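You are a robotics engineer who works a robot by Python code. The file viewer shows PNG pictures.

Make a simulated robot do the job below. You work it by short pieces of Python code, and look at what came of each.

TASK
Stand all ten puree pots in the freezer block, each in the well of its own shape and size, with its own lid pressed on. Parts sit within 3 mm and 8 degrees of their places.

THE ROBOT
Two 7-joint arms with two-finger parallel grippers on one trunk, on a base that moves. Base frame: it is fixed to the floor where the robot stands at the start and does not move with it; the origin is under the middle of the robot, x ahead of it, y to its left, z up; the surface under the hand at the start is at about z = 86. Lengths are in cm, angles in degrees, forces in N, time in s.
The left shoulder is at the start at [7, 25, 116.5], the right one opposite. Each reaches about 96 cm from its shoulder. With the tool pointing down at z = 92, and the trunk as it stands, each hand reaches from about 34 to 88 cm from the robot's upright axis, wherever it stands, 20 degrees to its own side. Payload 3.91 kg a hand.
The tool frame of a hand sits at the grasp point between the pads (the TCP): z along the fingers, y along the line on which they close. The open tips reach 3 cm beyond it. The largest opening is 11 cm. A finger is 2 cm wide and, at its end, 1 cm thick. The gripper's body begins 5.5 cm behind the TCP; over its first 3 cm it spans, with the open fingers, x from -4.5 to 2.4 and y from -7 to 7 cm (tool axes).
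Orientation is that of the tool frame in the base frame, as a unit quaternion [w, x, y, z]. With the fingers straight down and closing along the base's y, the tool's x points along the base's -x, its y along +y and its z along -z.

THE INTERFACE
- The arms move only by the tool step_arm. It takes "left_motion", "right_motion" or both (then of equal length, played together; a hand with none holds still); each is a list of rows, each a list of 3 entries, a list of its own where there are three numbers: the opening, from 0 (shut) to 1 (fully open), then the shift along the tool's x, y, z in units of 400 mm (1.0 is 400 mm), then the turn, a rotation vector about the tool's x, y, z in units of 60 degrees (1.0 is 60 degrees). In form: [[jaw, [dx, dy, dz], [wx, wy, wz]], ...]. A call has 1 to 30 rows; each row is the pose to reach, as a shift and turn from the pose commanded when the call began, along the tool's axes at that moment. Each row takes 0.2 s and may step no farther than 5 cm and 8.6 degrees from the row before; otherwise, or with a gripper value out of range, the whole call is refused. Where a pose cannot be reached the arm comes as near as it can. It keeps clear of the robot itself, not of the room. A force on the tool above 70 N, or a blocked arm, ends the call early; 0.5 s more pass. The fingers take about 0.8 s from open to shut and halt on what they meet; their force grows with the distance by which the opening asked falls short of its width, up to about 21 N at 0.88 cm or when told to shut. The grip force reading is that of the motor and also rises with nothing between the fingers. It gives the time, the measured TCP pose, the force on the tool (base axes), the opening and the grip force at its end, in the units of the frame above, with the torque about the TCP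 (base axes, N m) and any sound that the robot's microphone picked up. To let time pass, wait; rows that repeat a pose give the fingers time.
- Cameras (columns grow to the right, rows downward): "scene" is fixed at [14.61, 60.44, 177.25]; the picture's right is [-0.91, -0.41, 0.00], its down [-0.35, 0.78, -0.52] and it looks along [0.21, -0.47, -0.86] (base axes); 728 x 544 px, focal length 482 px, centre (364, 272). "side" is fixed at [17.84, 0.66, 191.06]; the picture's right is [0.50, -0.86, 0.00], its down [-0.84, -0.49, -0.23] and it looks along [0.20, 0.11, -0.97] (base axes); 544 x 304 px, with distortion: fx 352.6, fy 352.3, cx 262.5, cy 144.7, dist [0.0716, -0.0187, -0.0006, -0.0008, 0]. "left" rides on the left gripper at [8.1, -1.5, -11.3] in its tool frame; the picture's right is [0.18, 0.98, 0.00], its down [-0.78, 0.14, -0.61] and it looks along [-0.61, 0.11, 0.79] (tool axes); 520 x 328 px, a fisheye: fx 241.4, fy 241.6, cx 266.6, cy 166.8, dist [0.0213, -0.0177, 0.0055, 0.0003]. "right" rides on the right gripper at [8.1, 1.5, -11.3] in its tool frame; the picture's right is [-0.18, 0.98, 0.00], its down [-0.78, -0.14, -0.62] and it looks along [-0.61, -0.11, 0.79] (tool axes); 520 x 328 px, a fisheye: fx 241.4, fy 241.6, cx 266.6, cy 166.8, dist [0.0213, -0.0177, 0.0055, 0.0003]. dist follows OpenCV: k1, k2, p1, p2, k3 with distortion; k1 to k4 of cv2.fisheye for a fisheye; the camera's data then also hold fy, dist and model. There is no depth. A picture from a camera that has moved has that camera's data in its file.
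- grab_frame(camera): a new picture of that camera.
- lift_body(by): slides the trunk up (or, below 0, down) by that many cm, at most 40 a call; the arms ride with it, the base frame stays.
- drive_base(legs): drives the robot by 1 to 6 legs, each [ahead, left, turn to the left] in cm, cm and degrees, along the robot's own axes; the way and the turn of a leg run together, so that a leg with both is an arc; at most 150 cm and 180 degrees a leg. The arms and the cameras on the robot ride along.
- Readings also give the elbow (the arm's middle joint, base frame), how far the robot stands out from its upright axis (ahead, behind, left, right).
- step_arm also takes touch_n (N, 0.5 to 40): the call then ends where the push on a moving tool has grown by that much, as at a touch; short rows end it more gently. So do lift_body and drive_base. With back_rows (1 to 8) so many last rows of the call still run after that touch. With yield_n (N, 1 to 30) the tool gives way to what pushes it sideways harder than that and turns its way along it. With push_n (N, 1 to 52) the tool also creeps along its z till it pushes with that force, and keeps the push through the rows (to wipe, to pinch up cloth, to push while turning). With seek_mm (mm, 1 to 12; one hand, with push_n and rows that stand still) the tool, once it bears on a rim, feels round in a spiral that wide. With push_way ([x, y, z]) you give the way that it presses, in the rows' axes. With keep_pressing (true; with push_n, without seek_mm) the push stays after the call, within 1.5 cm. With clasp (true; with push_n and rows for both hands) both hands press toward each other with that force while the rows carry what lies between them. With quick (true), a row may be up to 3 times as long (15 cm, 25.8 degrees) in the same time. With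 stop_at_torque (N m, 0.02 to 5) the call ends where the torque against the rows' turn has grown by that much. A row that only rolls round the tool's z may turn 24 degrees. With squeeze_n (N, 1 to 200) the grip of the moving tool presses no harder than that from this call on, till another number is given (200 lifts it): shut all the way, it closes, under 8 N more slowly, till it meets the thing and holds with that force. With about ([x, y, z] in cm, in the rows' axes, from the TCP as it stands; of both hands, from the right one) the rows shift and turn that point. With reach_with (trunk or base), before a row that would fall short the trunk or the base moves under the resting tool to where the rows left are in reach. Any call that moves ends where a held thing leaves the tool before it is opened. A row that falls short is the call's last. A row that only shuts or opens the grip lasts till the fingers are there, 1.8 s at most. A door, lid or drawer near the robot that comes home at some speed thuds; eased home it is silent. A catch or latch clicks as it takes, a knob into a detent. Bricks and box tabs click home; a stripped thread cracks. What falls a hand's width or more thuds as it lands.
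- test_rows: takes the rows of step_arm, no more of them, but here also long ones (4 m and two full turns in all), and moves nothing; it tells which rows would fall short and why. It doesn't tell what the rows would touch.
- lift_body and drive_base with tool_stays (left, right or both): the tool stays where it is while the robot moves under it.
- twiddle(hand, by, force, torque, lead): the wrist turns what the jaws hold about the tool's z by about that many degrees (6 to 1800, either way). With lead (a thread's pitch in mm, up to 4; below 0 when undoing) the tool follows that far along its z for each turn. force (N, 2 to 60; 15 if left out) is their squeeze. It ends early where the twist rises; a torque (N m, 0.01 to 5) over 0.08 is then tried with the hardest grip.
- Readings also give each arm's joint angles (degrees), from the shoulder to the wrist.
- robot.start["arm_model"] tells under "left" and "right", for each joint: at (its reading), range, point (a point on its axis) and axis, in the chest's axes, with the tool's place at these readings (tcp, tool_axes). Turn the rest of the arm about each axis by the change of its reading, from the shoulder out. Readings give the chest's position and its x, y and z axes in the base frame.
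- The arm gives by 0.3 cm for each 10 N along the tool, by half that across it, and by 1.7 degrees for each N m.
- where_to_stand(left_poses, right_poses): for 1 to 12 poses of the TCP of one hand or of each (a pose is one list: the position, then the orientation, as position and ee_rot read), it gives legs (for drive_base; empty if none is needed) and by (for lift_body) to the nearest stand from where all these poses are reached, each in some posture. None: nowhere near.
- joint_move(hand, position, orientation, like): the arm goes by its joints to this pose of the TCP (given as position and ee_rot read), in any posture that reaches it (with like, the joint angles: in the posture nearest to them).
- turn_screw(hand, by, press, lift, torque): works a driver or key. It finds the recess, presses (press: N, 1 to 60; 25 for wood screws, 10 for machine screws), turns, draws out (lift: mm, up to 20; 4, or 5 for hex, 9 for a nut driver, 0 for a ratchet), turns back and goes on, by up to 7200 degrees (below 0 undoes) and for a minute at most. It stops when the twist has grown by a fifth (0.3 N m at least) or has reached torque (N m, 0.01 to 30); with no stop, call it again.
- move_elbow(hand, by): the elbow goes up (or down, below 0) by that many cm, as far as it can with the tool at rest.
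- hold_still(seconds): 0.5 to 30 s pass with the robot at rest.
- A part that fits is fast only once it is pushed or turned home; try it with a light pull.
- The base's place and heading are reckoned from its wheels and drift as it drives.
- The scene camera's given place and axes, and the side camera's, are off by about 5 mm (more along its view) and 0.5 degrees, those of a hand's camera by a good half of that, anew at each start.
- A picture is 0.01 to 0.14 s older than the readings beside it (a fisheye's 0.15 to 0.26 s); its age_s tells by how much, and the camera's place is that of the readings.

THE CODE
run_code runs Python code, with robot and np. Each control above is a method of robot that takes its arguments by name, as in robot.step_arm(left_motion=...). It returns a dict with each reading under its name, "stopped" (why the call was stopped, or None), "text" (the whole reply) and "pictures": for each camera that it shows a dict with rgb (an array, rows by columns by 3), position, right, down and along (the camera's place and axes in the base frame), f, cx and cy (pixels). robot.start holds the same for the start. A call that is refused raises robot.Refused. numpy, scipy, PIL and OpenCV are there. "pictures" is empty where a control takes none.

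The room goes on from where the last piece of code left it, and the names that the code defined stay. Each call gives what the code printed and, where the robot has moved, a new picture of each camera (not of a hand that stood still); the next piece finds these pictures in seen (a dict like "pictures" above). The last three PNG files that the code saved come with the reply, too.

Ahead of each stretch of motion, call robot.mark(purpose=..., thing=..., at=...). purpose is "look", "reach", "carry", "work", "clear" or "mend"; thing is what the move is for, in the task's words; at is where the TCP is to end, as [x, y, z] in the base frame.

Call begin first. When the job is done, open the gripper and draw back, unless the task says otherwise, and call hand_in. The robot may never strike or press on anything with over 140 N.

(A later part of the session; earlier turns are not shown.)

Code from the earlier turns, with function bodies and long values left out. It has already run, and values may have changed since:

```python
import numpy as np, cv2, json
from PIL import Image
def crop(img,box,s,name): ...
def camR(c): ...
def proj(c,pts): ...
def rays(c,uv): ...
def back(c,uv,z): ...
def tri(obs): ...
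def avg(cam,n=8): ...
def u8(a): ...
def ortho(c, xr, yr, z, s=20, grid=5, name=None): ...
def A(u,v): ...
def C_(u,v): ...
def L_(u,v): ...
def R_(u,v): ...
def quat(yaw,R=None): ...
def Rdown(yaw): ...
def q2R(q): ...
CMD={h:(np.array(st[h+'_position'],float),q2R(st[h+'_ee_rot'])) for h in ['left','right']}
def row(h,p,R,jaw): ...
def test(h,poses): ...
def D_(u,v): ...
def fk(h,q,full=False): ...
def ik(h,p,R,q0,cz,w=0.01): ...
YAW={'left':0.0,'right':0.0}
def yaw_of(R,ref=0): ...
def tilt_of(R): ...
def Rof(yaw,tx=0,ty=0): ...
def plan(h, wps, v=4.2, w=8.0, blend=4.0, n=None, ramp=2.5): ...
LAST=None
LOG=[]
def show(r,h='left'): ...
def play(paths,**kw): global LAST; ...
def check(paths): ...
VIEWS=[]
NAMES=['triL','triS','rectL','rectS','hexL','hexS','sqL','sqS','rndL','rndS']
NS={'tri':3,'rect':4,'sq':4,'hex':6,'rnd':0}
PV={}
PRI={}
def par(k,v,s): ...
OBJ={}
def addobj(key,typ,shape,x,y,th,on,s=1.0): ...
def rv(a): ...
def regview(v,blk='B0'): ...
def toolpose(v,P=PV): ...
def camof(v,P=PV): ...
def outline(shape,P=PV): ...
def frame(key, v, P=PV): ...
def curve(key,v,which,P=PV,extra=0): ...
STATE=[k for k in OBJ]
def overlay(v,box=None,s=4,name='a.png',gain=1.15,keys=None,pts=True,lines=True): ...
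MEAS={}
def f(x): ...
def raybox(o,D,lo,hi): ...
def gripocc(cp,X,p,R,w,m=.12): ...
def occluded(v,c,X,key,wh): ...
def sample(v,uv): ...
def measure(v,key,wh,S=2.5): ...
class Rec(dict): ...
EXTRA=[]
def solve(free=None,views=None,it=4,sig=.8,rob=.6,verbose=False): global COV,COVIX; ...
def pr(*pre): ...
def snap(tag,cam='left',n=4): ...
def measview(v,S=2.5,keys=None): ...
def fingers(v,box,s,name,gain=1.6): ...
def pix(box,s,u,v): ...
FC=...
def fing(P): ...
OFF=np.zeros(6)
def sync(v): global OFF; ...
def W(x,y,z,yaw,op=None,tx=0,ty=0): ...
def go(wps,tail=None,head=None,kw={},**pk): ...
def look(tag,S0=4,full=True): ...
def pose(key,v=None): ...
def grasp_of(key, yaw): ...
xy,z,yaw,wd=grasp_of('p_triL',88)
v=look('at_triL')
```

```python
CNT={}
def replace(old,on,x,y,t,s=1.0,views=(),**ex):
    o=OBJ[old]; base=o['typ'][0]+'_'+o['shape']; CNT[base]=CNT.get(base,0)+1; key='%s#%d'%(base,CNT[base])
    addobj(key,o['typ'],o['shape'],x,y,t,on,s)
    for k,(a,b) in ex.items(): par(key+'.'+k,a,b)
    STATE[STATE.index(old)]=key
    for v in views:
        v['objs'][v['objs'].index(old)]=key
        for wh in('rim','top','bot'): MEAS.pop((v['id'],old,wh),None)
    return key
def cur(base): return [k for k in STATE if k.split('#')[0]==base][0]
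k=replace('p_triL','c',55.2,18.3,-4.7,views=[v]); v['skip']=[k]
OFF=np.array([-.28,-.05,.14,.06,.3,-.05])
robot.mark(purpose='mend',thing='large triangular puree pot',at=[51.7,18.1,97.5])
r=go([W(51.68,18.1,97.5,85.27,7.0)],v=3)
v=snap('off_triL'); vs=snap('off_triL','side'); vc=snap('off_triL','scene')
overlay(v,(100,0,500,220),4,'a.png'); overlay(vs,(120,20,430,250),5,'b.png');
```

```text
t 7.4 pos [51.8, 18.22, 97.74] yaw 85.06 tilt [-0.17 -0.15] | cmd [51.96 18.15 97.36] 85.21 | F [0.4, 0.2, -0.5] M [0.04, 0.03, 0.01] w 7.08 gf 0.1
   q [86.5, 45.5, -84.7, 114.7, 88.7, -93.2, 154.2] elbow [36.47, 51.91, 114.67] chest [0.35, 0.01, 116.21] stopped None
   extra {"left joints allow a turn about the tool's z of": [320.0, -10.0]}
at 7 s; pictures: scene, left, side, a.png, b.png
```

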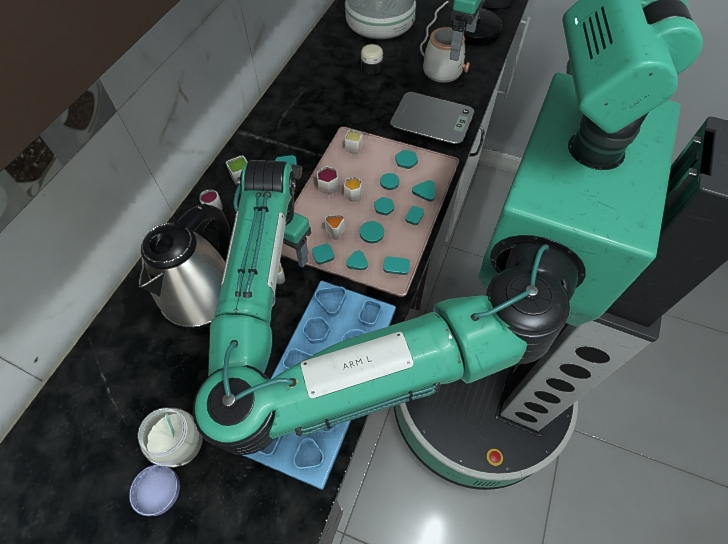

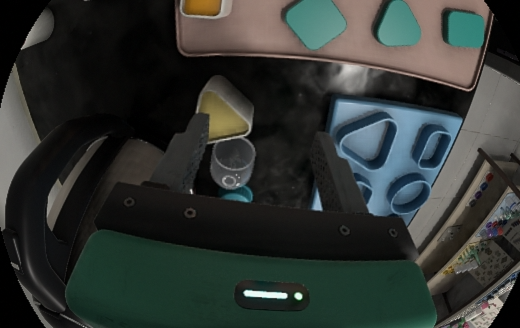

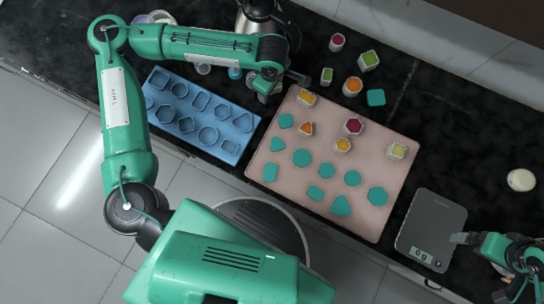

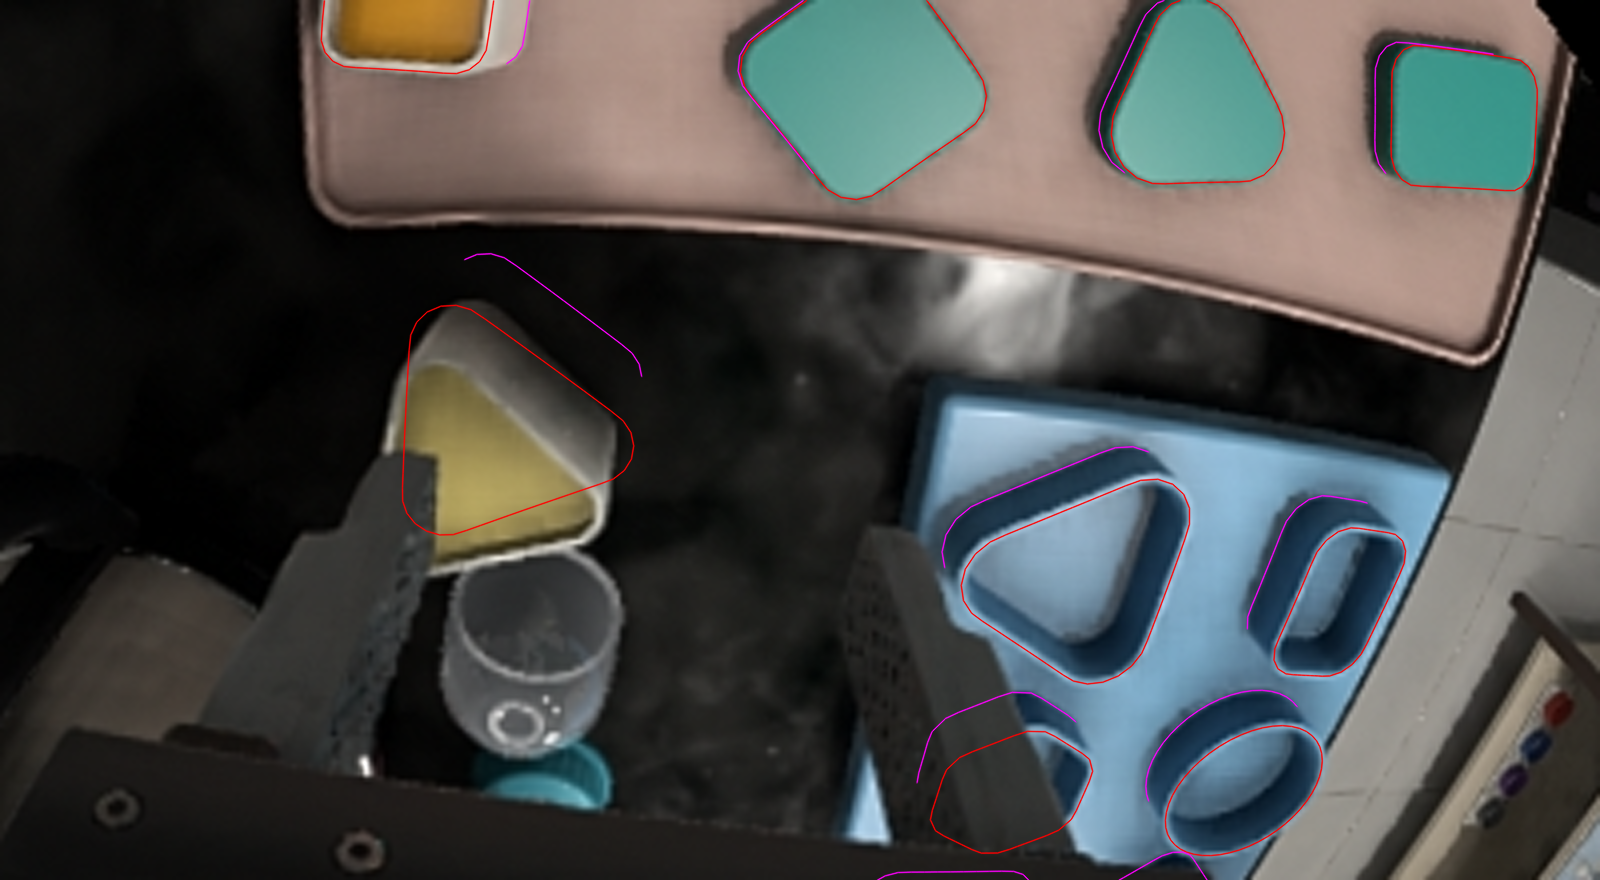

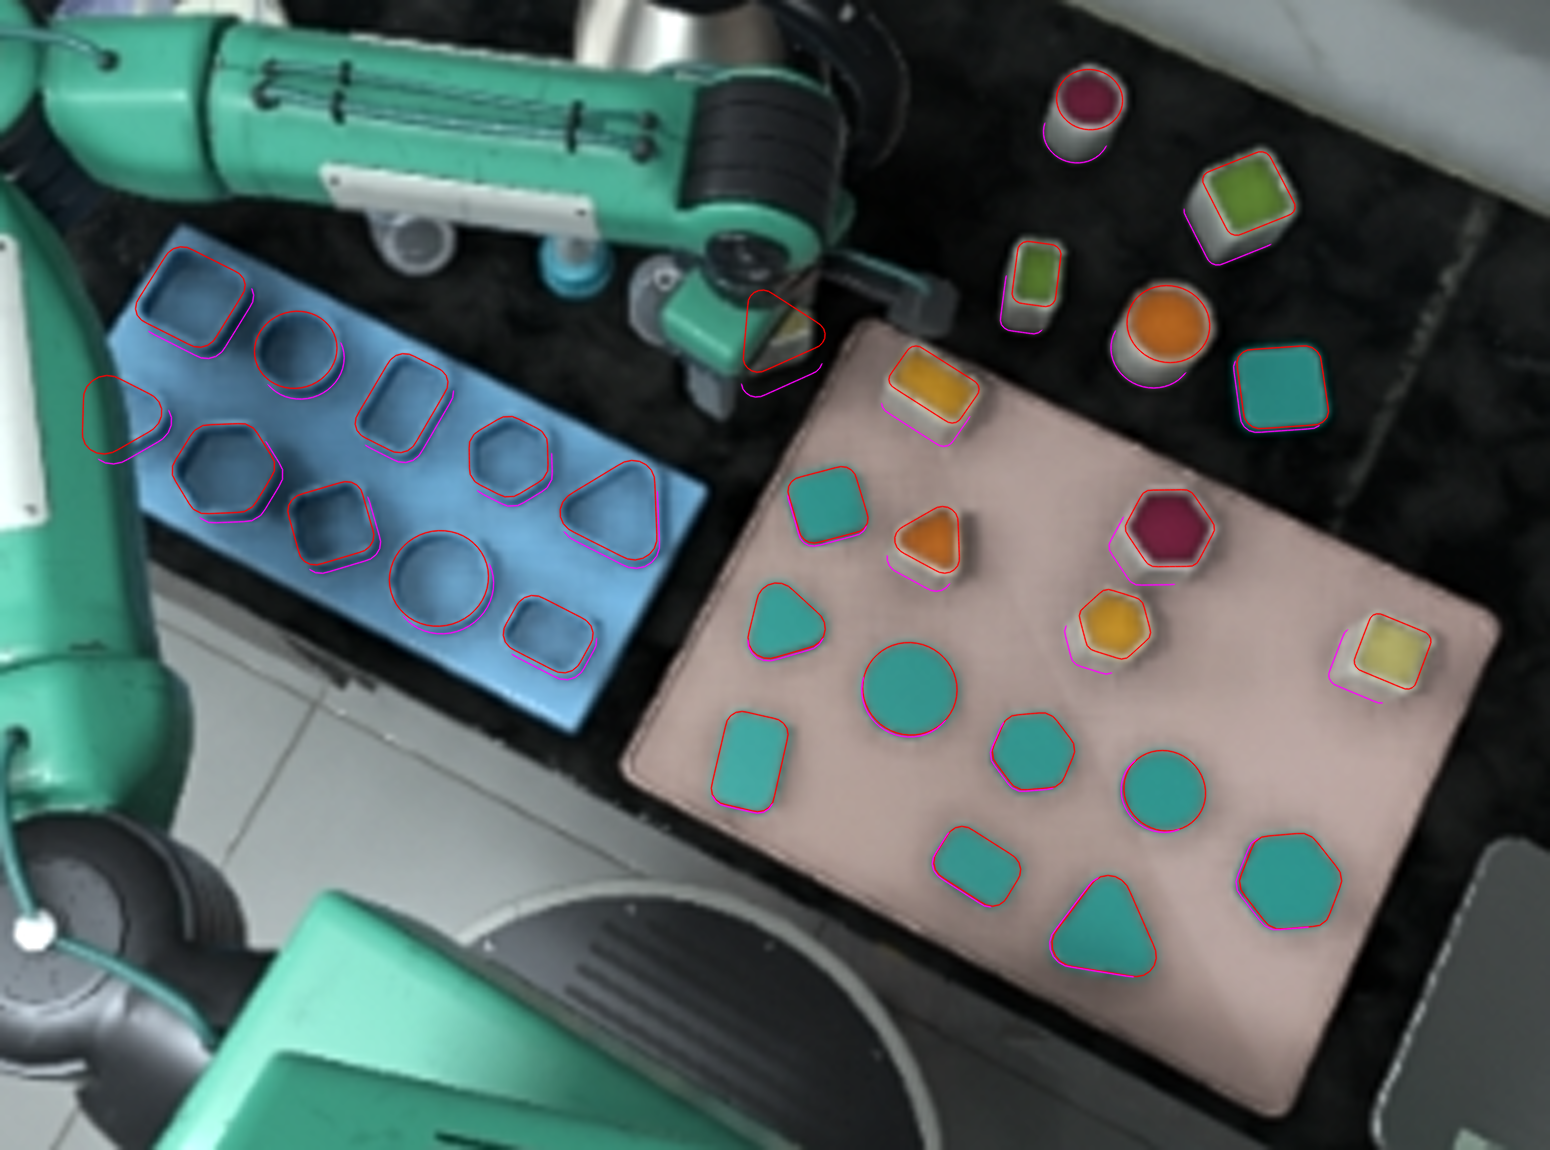

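```python
def search(v,key,rad=1.5,step=.15,dt=(-15,15,3),wh=None):
    c=camof(v); typ=OBJ[key]['typ']; wh=wh or ('top' if typ=='lid' else 'rim'); best=(-1e9,)
    im=cv2.GaussianBlur(v['rgb'],(0,0),.8); ch=(im[...,1]-im[...,0]) if typ=='lid' else im.min(2) if typ=='pot' else im.mean(2)
    x0,y0,t0=[PV[key+a] for a in('.x','.y','.t')]; g=np.arange(-rad,rad+1e-6,step); G=np.stack(np.meshgrid(g,g),-1).reshape(-1,2)
    o0=frame(key,v)[0]; E=[]
    for a in('.x','.y'): PV[key+a]+=1; E.append(frame(key,v)[0]-o0); PV[key+a]-=1
    D=G@np.array(E)
    for t in ([0] if NS[OBJ[key]['shape'][:-1]]==0 else np.arange(dt[0],dt[1]+.1,dt[2])):
        PV[key+'.t']=t0+t; X,N=curve(key,v,wh); XX=X[None]+D[:,None]
        vis=~gripocc(c['position'],XX.reshape(-1,3),*toolpose(v),v['w']).reshape(XX.shape[:2]) if 'tp' in v else 1
        def sm(e):
            uv=proj(c,XX+e*N).astype(np.float32); return cv2.remap(ch,uv[...,0],uv[...,1],cv2.INTER_LINEAR)
        s=sm(-.15)-sm(.15) if typ=='lid' else sm(0)-.5*(sm(-.25)+sm(.25))
        s=(np.clip(s,-30,40)*vis).sum(1); b=np.argmax(s)
        if s[b]>best[0]: best=(s[b],G[b],t)
    PV[key+'.x'],PV[key+'.y'],PV[key+'.t']=x0+best[1][0],y0+best[1][1],t0+best[2]
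    for a in('.x','.y','.t'): PRI[key+a]=(PV[key+a],PRI[key+a][1])
    return best
def fitview(v,new=(),S0=4,full=True):
    pre='v%d.'%v['id']; own=[k+'.' for k in v['objs'] if OBJ[k]['on']=='hand' or k in new]; fr=lambda k:k.startswith(tuple([pre]+own))
    for S,rob in[(S0,1.5),(2.5,.8)]:
        measview(v,S); solve(fr,[v['id']],it=3,rob=rob)
    measview(v,2)
    if full: solve(it=2,rob=.5)
    else: solve(fr,[v['id']],it=3,rob=.5)
    print('view',v['id'],' '.join('%s:%d/%.2f'%(k[1],len(m['r']),np.median(np.abs(m['r']))) for k,m in MEAS.items() if k[0]==v['id'] and k[2]!='bot'))
    sync(v); return v
print(search(v,k)); VIEWS[8]['skip']=[k]
fitview(v,[k]); print(pose(k),grasp_of(k,88))
overlay(v,(100,0,500,220),4,'a.png');
```

```text
(np.float32(984.1883), array([0.45, 1.35]), np.float64(-6.0))
view 9 p_triL#1:32/0.10 p_rectL:18/0.11 l_sqS:32/0.23 l_triS:44/0.18 l_rectL:42/0.18 w_triL:39/0.09 w_hexS:6/0.13 w_rectS:48/0.07 w_rndL:34/0.10
true [51.9  18.22 97.66] yaw 85.11 tilt [-0.26 -0.26] OFF [-0.06  0.07  0.3  -0.1   0.04 -0.31]
(array([55.75816438, 19.64929403, 86.17197205]), np.float64(-12.856096207559684)) (array([55.26755003, 19.76126413]), np.float64(86.17197204932793), np.float64(77.14390379244031), np.float64(4.973311987406992))
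at 7 s; pictures: a.png
```

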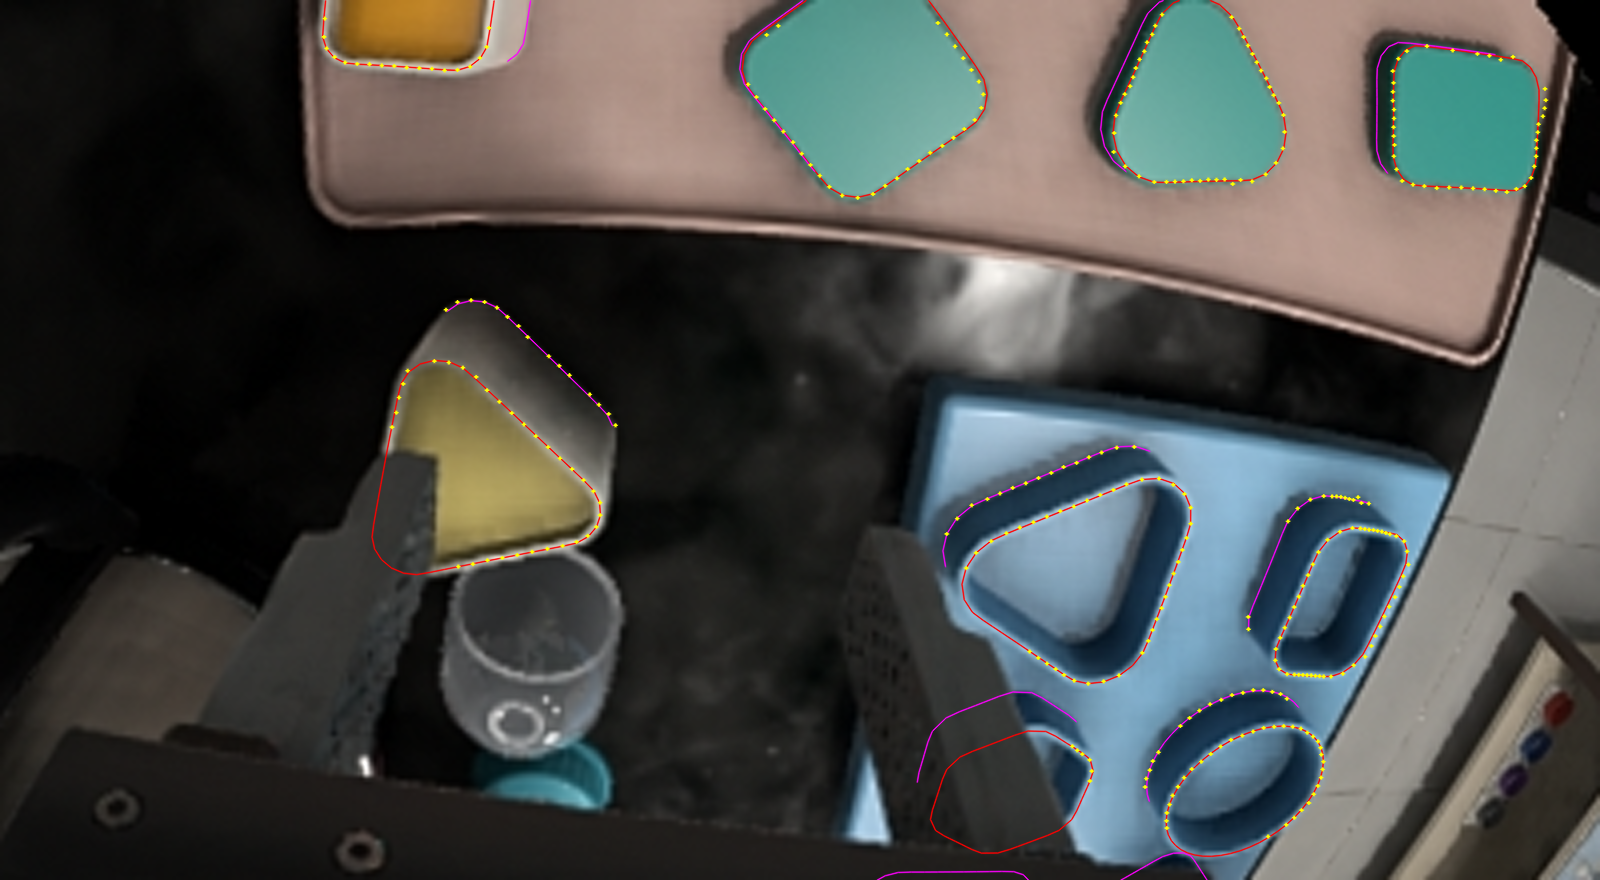

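```python
def quality(v,key):
    wh='top' if OBJ[key]['typ']=='lid' else 'rim'; m=MEAS.get((v['id'],key,wh))
    return (0,9) if m is None else (int((np.abs(m['r'])<.8).sum()),float(np.median(np.abs(m['r']))))
def resync_cmd(r):
    CMD['left']=(np.array(r['left_position'])-OFF[:3],CMD['left'][1])
xy,z,yaw,wd=grasp_of(k,80)
robot.mark(purpose='reach',thing='large triangular puree pot',at=[*xy,z+5.15])
r=go([W(*xy,z+8.7,yaw,6.8)],v=3)
v=look('low_triL'); print(quality(v,k),grasp_of(k,80))
assert quality(v,k)[0]>=20
xy,z,yaw,wd=grasp_of(k,80)
r=go([W(*xy,z+7.5,yaw),W(*xy,z+5.15,yaw)],v=1.5,ramp=1,kw=dict(touch_n=6))
assert r['stopped'] is None
v=look('at_triL'); print(quality(v,k),grasp_of(k,80))
overlay(v,(100,0,500,220),4,'a.png');
assert quality(v,k)[0]>=15
def grip(op,**kw):
    p0,R0=CMD['left']; a=np.r_[p0,yaw_of(R0,YAW['left']),op/11.,tilt_of(R0)]
    return play({'left':a[None]},**kw)
r=grip(0,squeeze_n=15)
v2=snap('held_triL'); overlay(v2,(100,0,500,220),4,'b.png');
```

```text
t 8.6 pos [55.23, 19.66, 94.75] yaw 77.18 tilt [0.05 0.48] | cmd [55.33 19.69 94.57] 77.24 | F [-0.1, -0.1, 0.4] M [0.02, 0.02, 0.04] w 6.79 gf 0.1
   q [84.2, 45.2, -85.9, 108.5, 86.3, -91.3, 140.3] elbow [36.17, 51.85, 113.28] chest [0.36, 0.01, 116.21] stopped None
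   extra {"left joints allow a turn about the tool's z of": [310.0, -30.0]}
view 12 p_triL#1:48/0.15 l_sqS:13/0.23 l_triS:20/0.37 w_triL:48/0.07 w_hexS:43/0.07 w_rectS:48/0.08 w_rndL:48/0.06 w_sqS:21/0.07
true [55.11 19.73 94.87] yaw 77.38 tilt [-0.05  0.38] OFF [-0.22  0.04  0.3   0.13 -0.01  0.07]
(45, 0.15374075985391097) (array([55.31419854, 19.75562651]), np.float64(86.1315877747766), np.float64(77.34679345810781), np.float64(4.9761933504734746))
t 10.6 pos [55.25, 19.62, 91.14] yaw 77.34 tilt [ 0.32 -0.04] | cmd [55.53 19.72 90.99] 77.21 | F [0.6, 0.1, 0.9] M [0.0, 0.0, -0.01] w 6.79 gf 0.0
   q [81.2, 44.8, -88.1, 107.8, 82.4, -87.9, 140.3] elbow [36.43, 51.88, 111.84] chest [0.28, -0.11, 116.53] stopped None
   extra {"left joints allow a turn about the tool's z of": [310.0, -30.0]}
view 13 p_triL#1:47/0.20 l_sqS:21/0.13 l_triS:19/0.70 w_triL:48/0.10 w_hexS:20/0.07 w_rectS:37/0.08 w_rndL:47/0.09 w_sqS:23/0.10
true [55.4  19.68 91.16] yaw 77.23 tilt [ 0.29 -0.04] OFF [-0.14 -0.03  0.18  0.02  0.28  0.03]
(42, 0.20077553520208533) (array([55.29948012, 19.75660428]), np.float64(86.1309240369609), np.float64(77.41872882345808), np.float64(4.972636469393788))
t 11.9 pos [55.28, 19.65, 91.18] yaw 77.34 tilt [-0.27 -0.21] | cmd [55.53 19.72 90.99] 77.21 | F [1.1, 0.6, 2.0] M [-0.04, -0.06, 0.02] w 5.07 gf 12.7
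   q [81.1, 44.9, -87.9, 107.8, 82.4, -87.6, 140.2] elbow [36.61, 51.85, 112.2] chest [0.27, -0.1, 116.54] stopped None
   extra {'left_mean force': [-0.28, 0.41, 1.25], 'right_mean force': [-0.1, 0.36, 0.05], "left joints allow a turn about the tool's z of": [310.0, -30.0]}
at 12 s; pictures: scene, left, side, a.png, b.png
```

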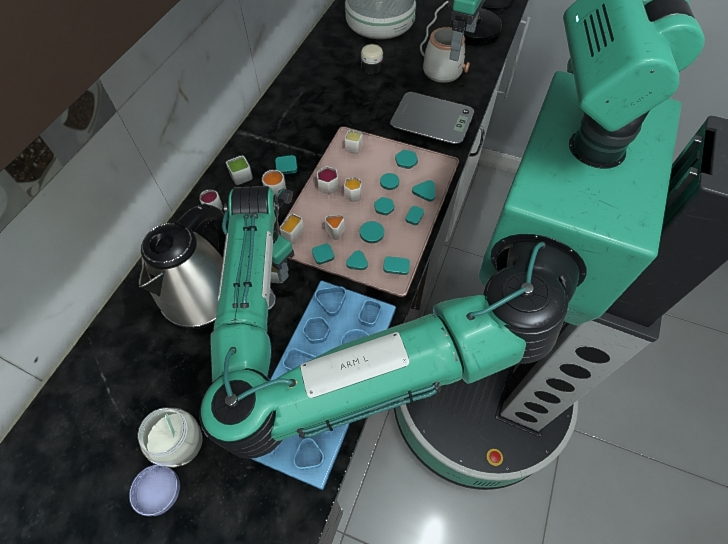

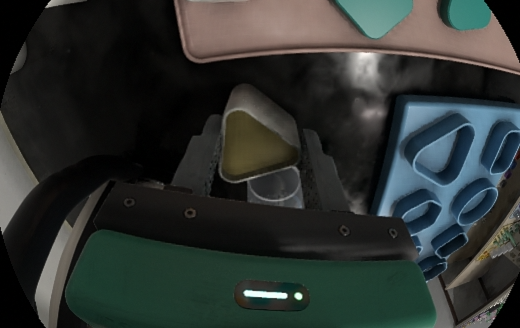

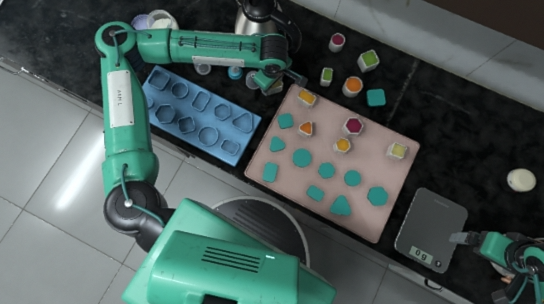

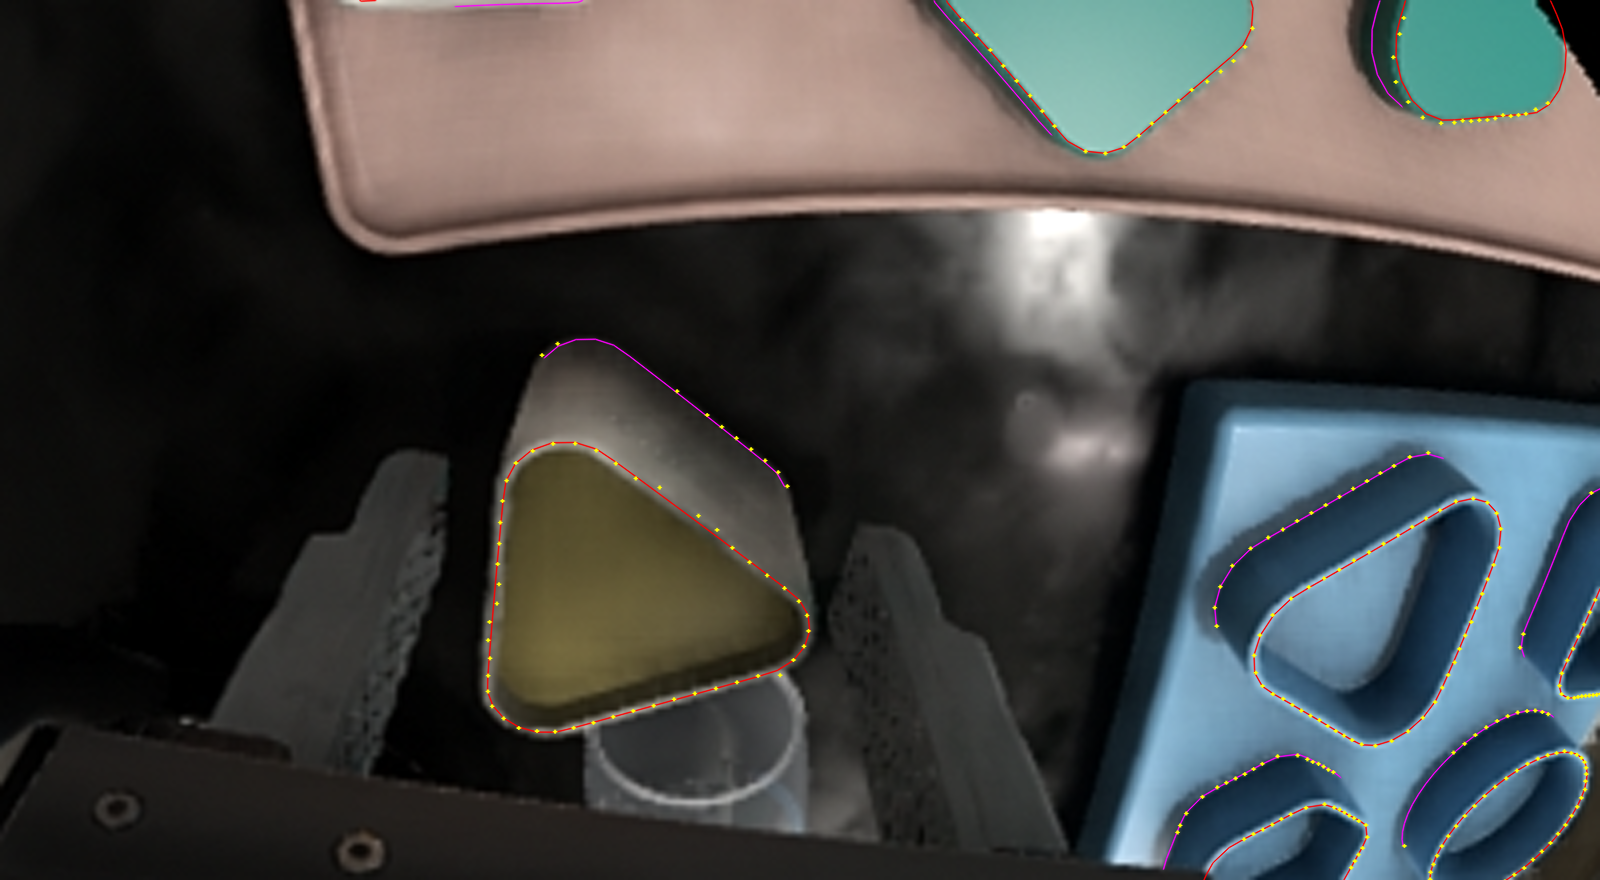

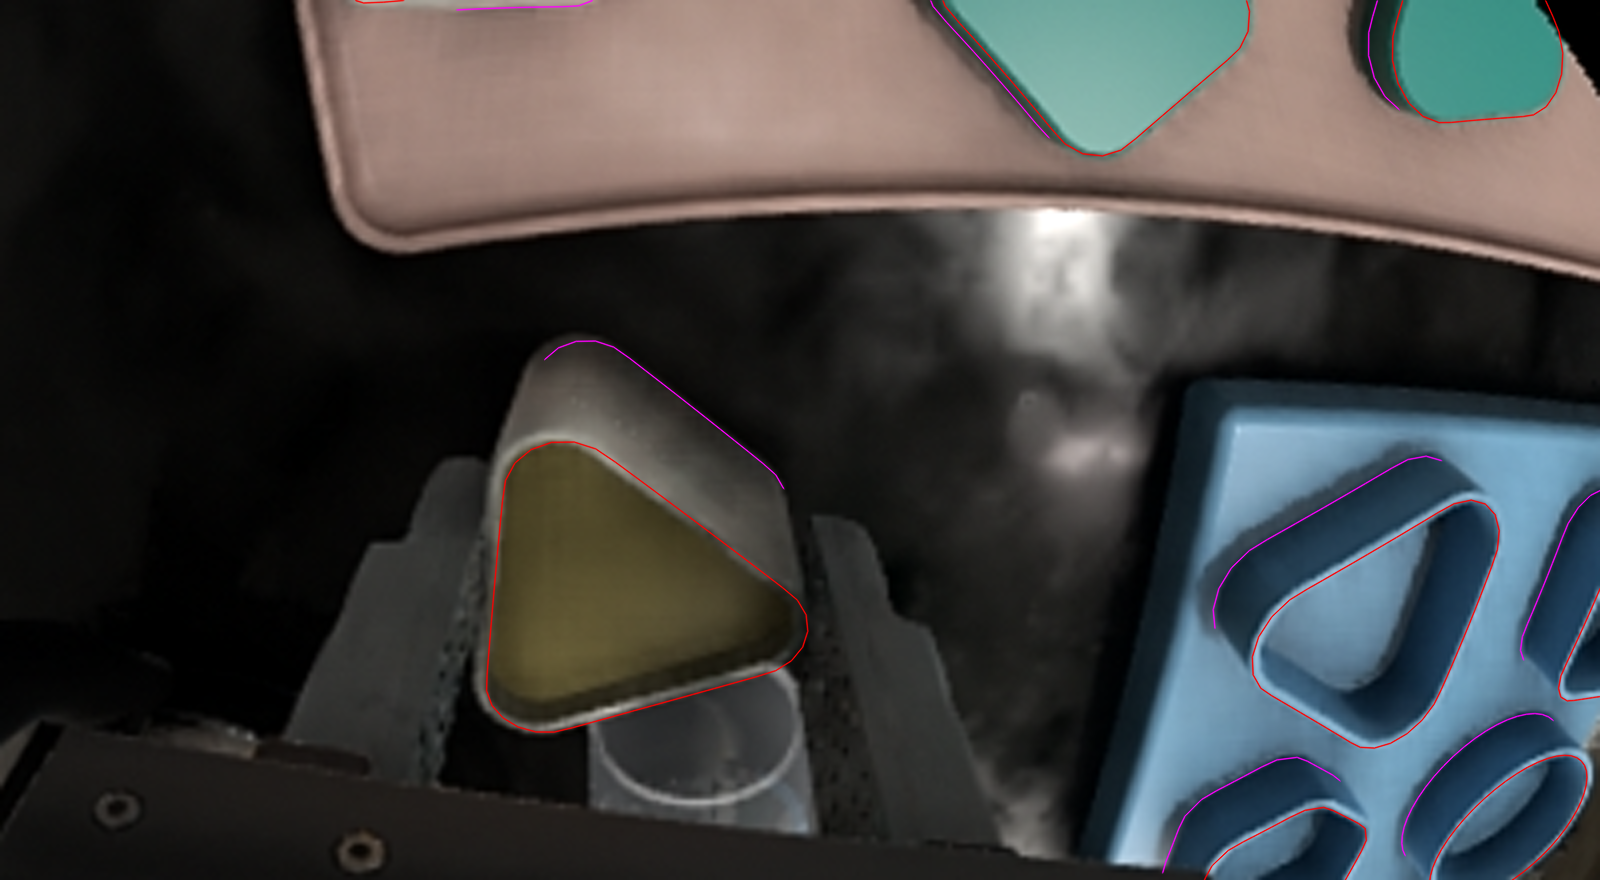

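```python
def hold(key,v,vref=None):
    p,R=toolpose(vref or v); R=R@np.diag([-1.,1,-1]); o,Ro,*_=frame(key,v); d=R.T@(o-p); M=R.T@Ro
    k=replace(key,'hand',d[0],d[1],np.degrees(np.arctan2(M[1,0],M[0,0])),s=.3,views=[v],z=(d[2],.04),u=(0,.5),v=(0,.8))
    return k
def body(by):
    global LAST
    r=robot.lift_body(by=by); LAST=r; LOG.append({k:v for k,v in r.items() if k!='pictures'})
    for h in CMD: CMD[h]=(CMD[h][0]+[0,0,by],CMD[h][1])
    show(r); return r
def place_of(hk,tk,yaw):
    o,t=pose(tk); s=OBJ[hk]['shape']; per={'tri':120,'rect':180,'sq':90,'hex':60,'rnd':0}[s[:-1]]
    if per: yaw=yaw+((t-PV[hk+'.t']-yaw+per/2)%per-per/2)
    return o-rv([0,0,yaw])@[PV[hk+'.x'],PV[hk+'.y'],PV[hk+'.z']],yaw
hk=hold(k,v2,v); fitview(v2); pr(hk)
p,yaw=place_of(hk,'w_triL',30); print(p,yaw)
robot.mark(purpose='carry',thing='large triangular puree pot',at=p.tolist())
body(9)
r=go([W(p[0],p[1],p[2]+6.5,yaw),W(p[0],p[1],p[2]+2.8,yaw)],v=3.5,w=7)
v=look('over_triL'); pr(hk); print(place_of(hk,'w_triL',30))
overlay(v,(60,0,520,230),3,'a.png');
```

```text
view 14 p_triL#2:41/0.16 l_sqS:21/0.15 l_triS:19/0.39 w_triL:48/0.07 w_hexS:20/0.07 w_rectS:36/0.07 w_rndL:48/0.07 w_sqS:23/0.12
true [55.45 19.71 91.23] yaw 77.25 tilt [-0.16 -0.17] OFF [-0.09 -0.01  0.24  0.03 -0.17 -0.11]
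p_triL#2.x=-0.01(0.07)  p_triL#2.y=-0.52(0.04)  p_triL#2.t=-89.74(0.56)  p_triL#2.z=-5.04(0.04)  p_triL#2.u=0.02(0.44)  p_triL#2.v=0.12(0.56)
[40.48798918 21.55713455 93.01139101] 32.33240031337209
t 13.6 pos [55.35, 19.68, 100.14] yaw 77.18 tilt [-0.07  0.09] | cmd [55.53 19.72 99.99] 77.21 | F [0.1, 0.1, 0.6] M [-0.01, -0.01, 0.02] w 5.07 gf 13.1
   q [81.2, 44.9, -88.2, 107.7, 82.6, -87.5, 140.2] elbow [36.57, 51.71, 120.98] chest [0.41, -0.08, 125.53] stopped None
t 16.0 pos [40.53, 21.74, 95.86] yaw 32.63 tilt [-0.06  0.22] | cmd [40.57 21.56 95.57] 32.30 | F [-0.4, -0.2, -1.0] M [-0.03, 0.01, 0.0] w 5.07 gf 12.6
   q [75.6, 56.1, -93.8, 132.0, 73.5, -83.8, 109.6] elbow [30.06, 56.86, 119.56] chest [0.31, -0.14, 125.61] stopped None
   extra {"left joints allow a turn about the tool's z of": [280.0, -60.0]}
view 15 p_triL#2:38/0.16 p_triS:48/0.13 p_rectL:34/0.11 p_rectS:33/0.11 p_sqL:34/0.11 p_rndL:29/0.09 l_sqS:39/0.23 l_triS:30/0.53 w_triL:19/0.17 w_hexS:14/0.08 w_rectL:25/0.14 w_rectS:41/0.06 w_rndL:48/0.09 w_sqS:48/0.10 w_hexL:48/0.09 w_triS:48/0.09
true [40.56 21.65 95.82] yaw 32.46 tilt [-0.    0.35] OFF [-0.01  0.09  0.25  0.16 -0.17  0.24]
p_triL#2.x=-0.03(0.05)  p_triL#2.y=-0.52(0.03)  p_triL#2.t=-89.66(0.42)  p_triL#2.z=-5.04(0.04)  p_triL#2.u=-0.02(0.39)  p_triL#2.v=0.29(0.38)
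(array([40.48561292, 21.6087768 , 92.96993683]), np.float64(32.20848030139646))
at 16 s; pictures: scene, right, left, side, a.png
```

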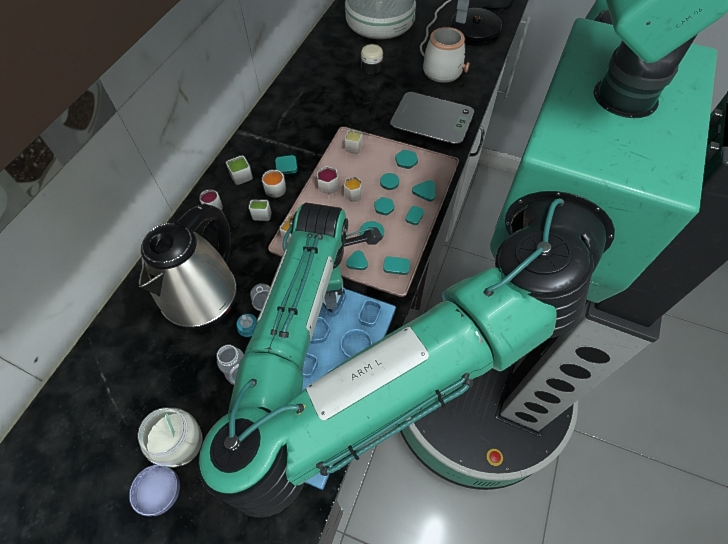

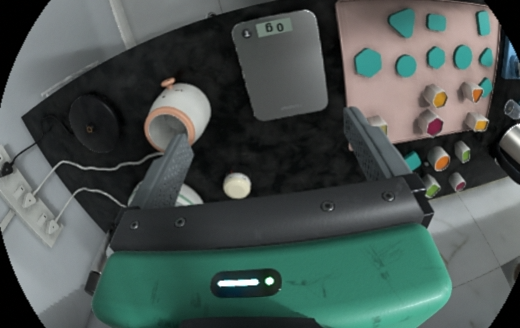

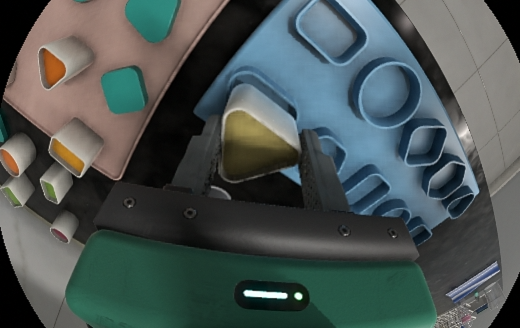

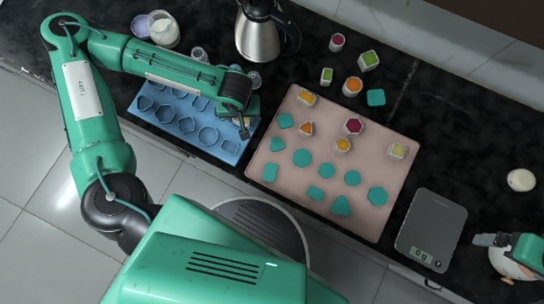

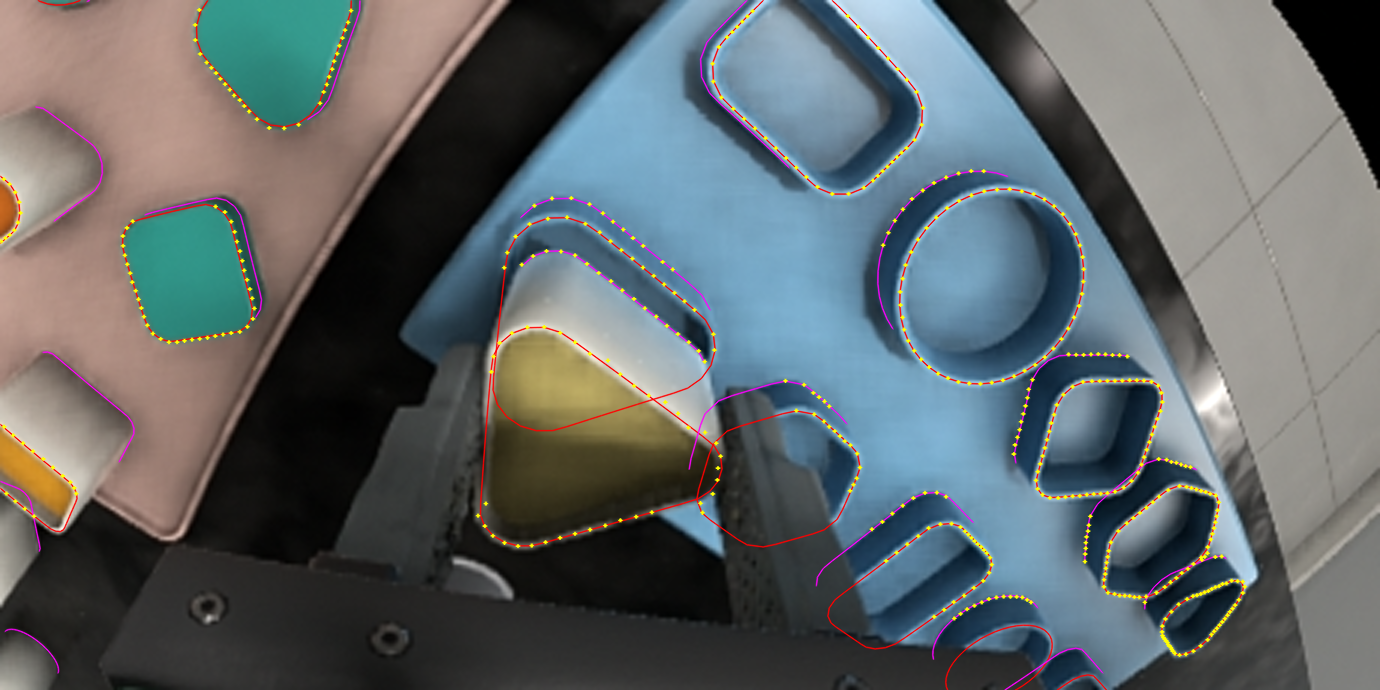

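```python
p,yaw=place_of(hk,'w_triL',30)
r=go([W(p[0],p[1],p[2]+1.9,yaw),W(p[0],p[1],p[2]-.05,yaw)],v=.5,ramp=1.5,kw=dict(touch_n=5))
print(r['text'][:300])
v=look('in_triL'); pr(hk); print(place_of(hk,'w_triL',30)); pr('z0','tray','ph','lh','bz','wh','pw','ww','wc','lo','B0','px','py','left')
overlay(v,(60,0,520,230),3,'a.png',lines=False,pts=False);
```

```text
t 18.2 pos [40.2, 21.46, 93.16] yaw 32.27 tilt [ 0.25 -0.05] | cmd [40.5  21.52 92.67] 32.05 | F [-0.4, 0.4, -0.5] M [0.02, -0.01, 0.0] w 5.07 gf 12.6
   q [73.8, 55.3, -96.4, 130.9, 69.7, -81.6, 109.8] elbow [30.21, 56.47, 118.72] chest [0.33, -0.15, 125.62] stopped stopped in row 8 (left hand): the force on the tool changed by as much as was asked; the commanded pose now lies on the row's line, as far along as the tool got
   extra {"left joints allow a turn about the tool's z of": [290.0, -60.0], 'stopped in row 8 (left hand)': "the force on the tool changed by as much as was asked; the commanded pose now lies on the row's line, as far along as the tool got"}
time_s: 18.2
left_position: [40.2, 21.46, 93.16]
left_ee_rot: [0.001, -0.278, 0.961, 0.002]
left_ft_force: [-0.4, 0.4, -0.5]
left_torque: [0.02, -0.01, 0.0]
left_grip_width: 5.07
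left_finger_force: 12.6
left_joint angles: [73.8, 55.3, -96.4, 130.9, 69.7, -81.6, 109.8]
left_elbow: [30.21, 56.47, 118.
view 16 p_triL#2:43/0.24 p_triS:37/0.13 p_rectL:29/0.12 p_rectS:28/0.10 p_sqL:17/0.12 p_rndL:16/0.17 l_sqS:44/0.27 l_triS:32/0.36 w_triL:12/0.27 w_hexS:12/0.15 w_rectL:18/0.09 w_rectS:41/0.07 w_rndL:48/0.05 w_sqS:48/0.09 w_hexL:48/0.07 w_triS:48/0.04
true [40.39 21.52 93.23] yaw 32.02 tilt [ 0.25 -0.06] OFF [-0.11  0.    0.56 -0.03  0.07  0.18]
p_triL#2.x=-0.02(0.05)  p_triL#2.y=-0.51(0.03)  p_triL#2.t=-89.62(0.36)  p_triL#2.z=-5.04(0.04)  p_triL#2.u=-0.02(0.36)  p_triL#2.v=0.37(0.36)
(array([40.46073271, 21.60843462, 92.95241212]), np.float64(32.15292754875793))
z0=86.14(0.06)  tray=0.42(0.02)  ph=4.15(0.04)  lh=0.71(0.04)  bz=1.76(0.06)  wh=1.60(0.03)  pw=0.15(0.03)  ww=0.20(0.03)  wc=0.29(0.02)  lo=0.27(0.01)  B0.x=35.76(0.06)  B0.y=35.76(0.06)  B0.t=2.53(0.12)  px=8.61(0.03)  py=7.41(0.02)  left.0=0.28(0.03)  left.1=-0.11(0.04)  left.2=0.12(0.08)  left.3=-0.09(0.06)  left.4=-0.13(0.08)  left.5=-0.12(0.09)
at 18 s; pictures: scene, left, side, a.png
```

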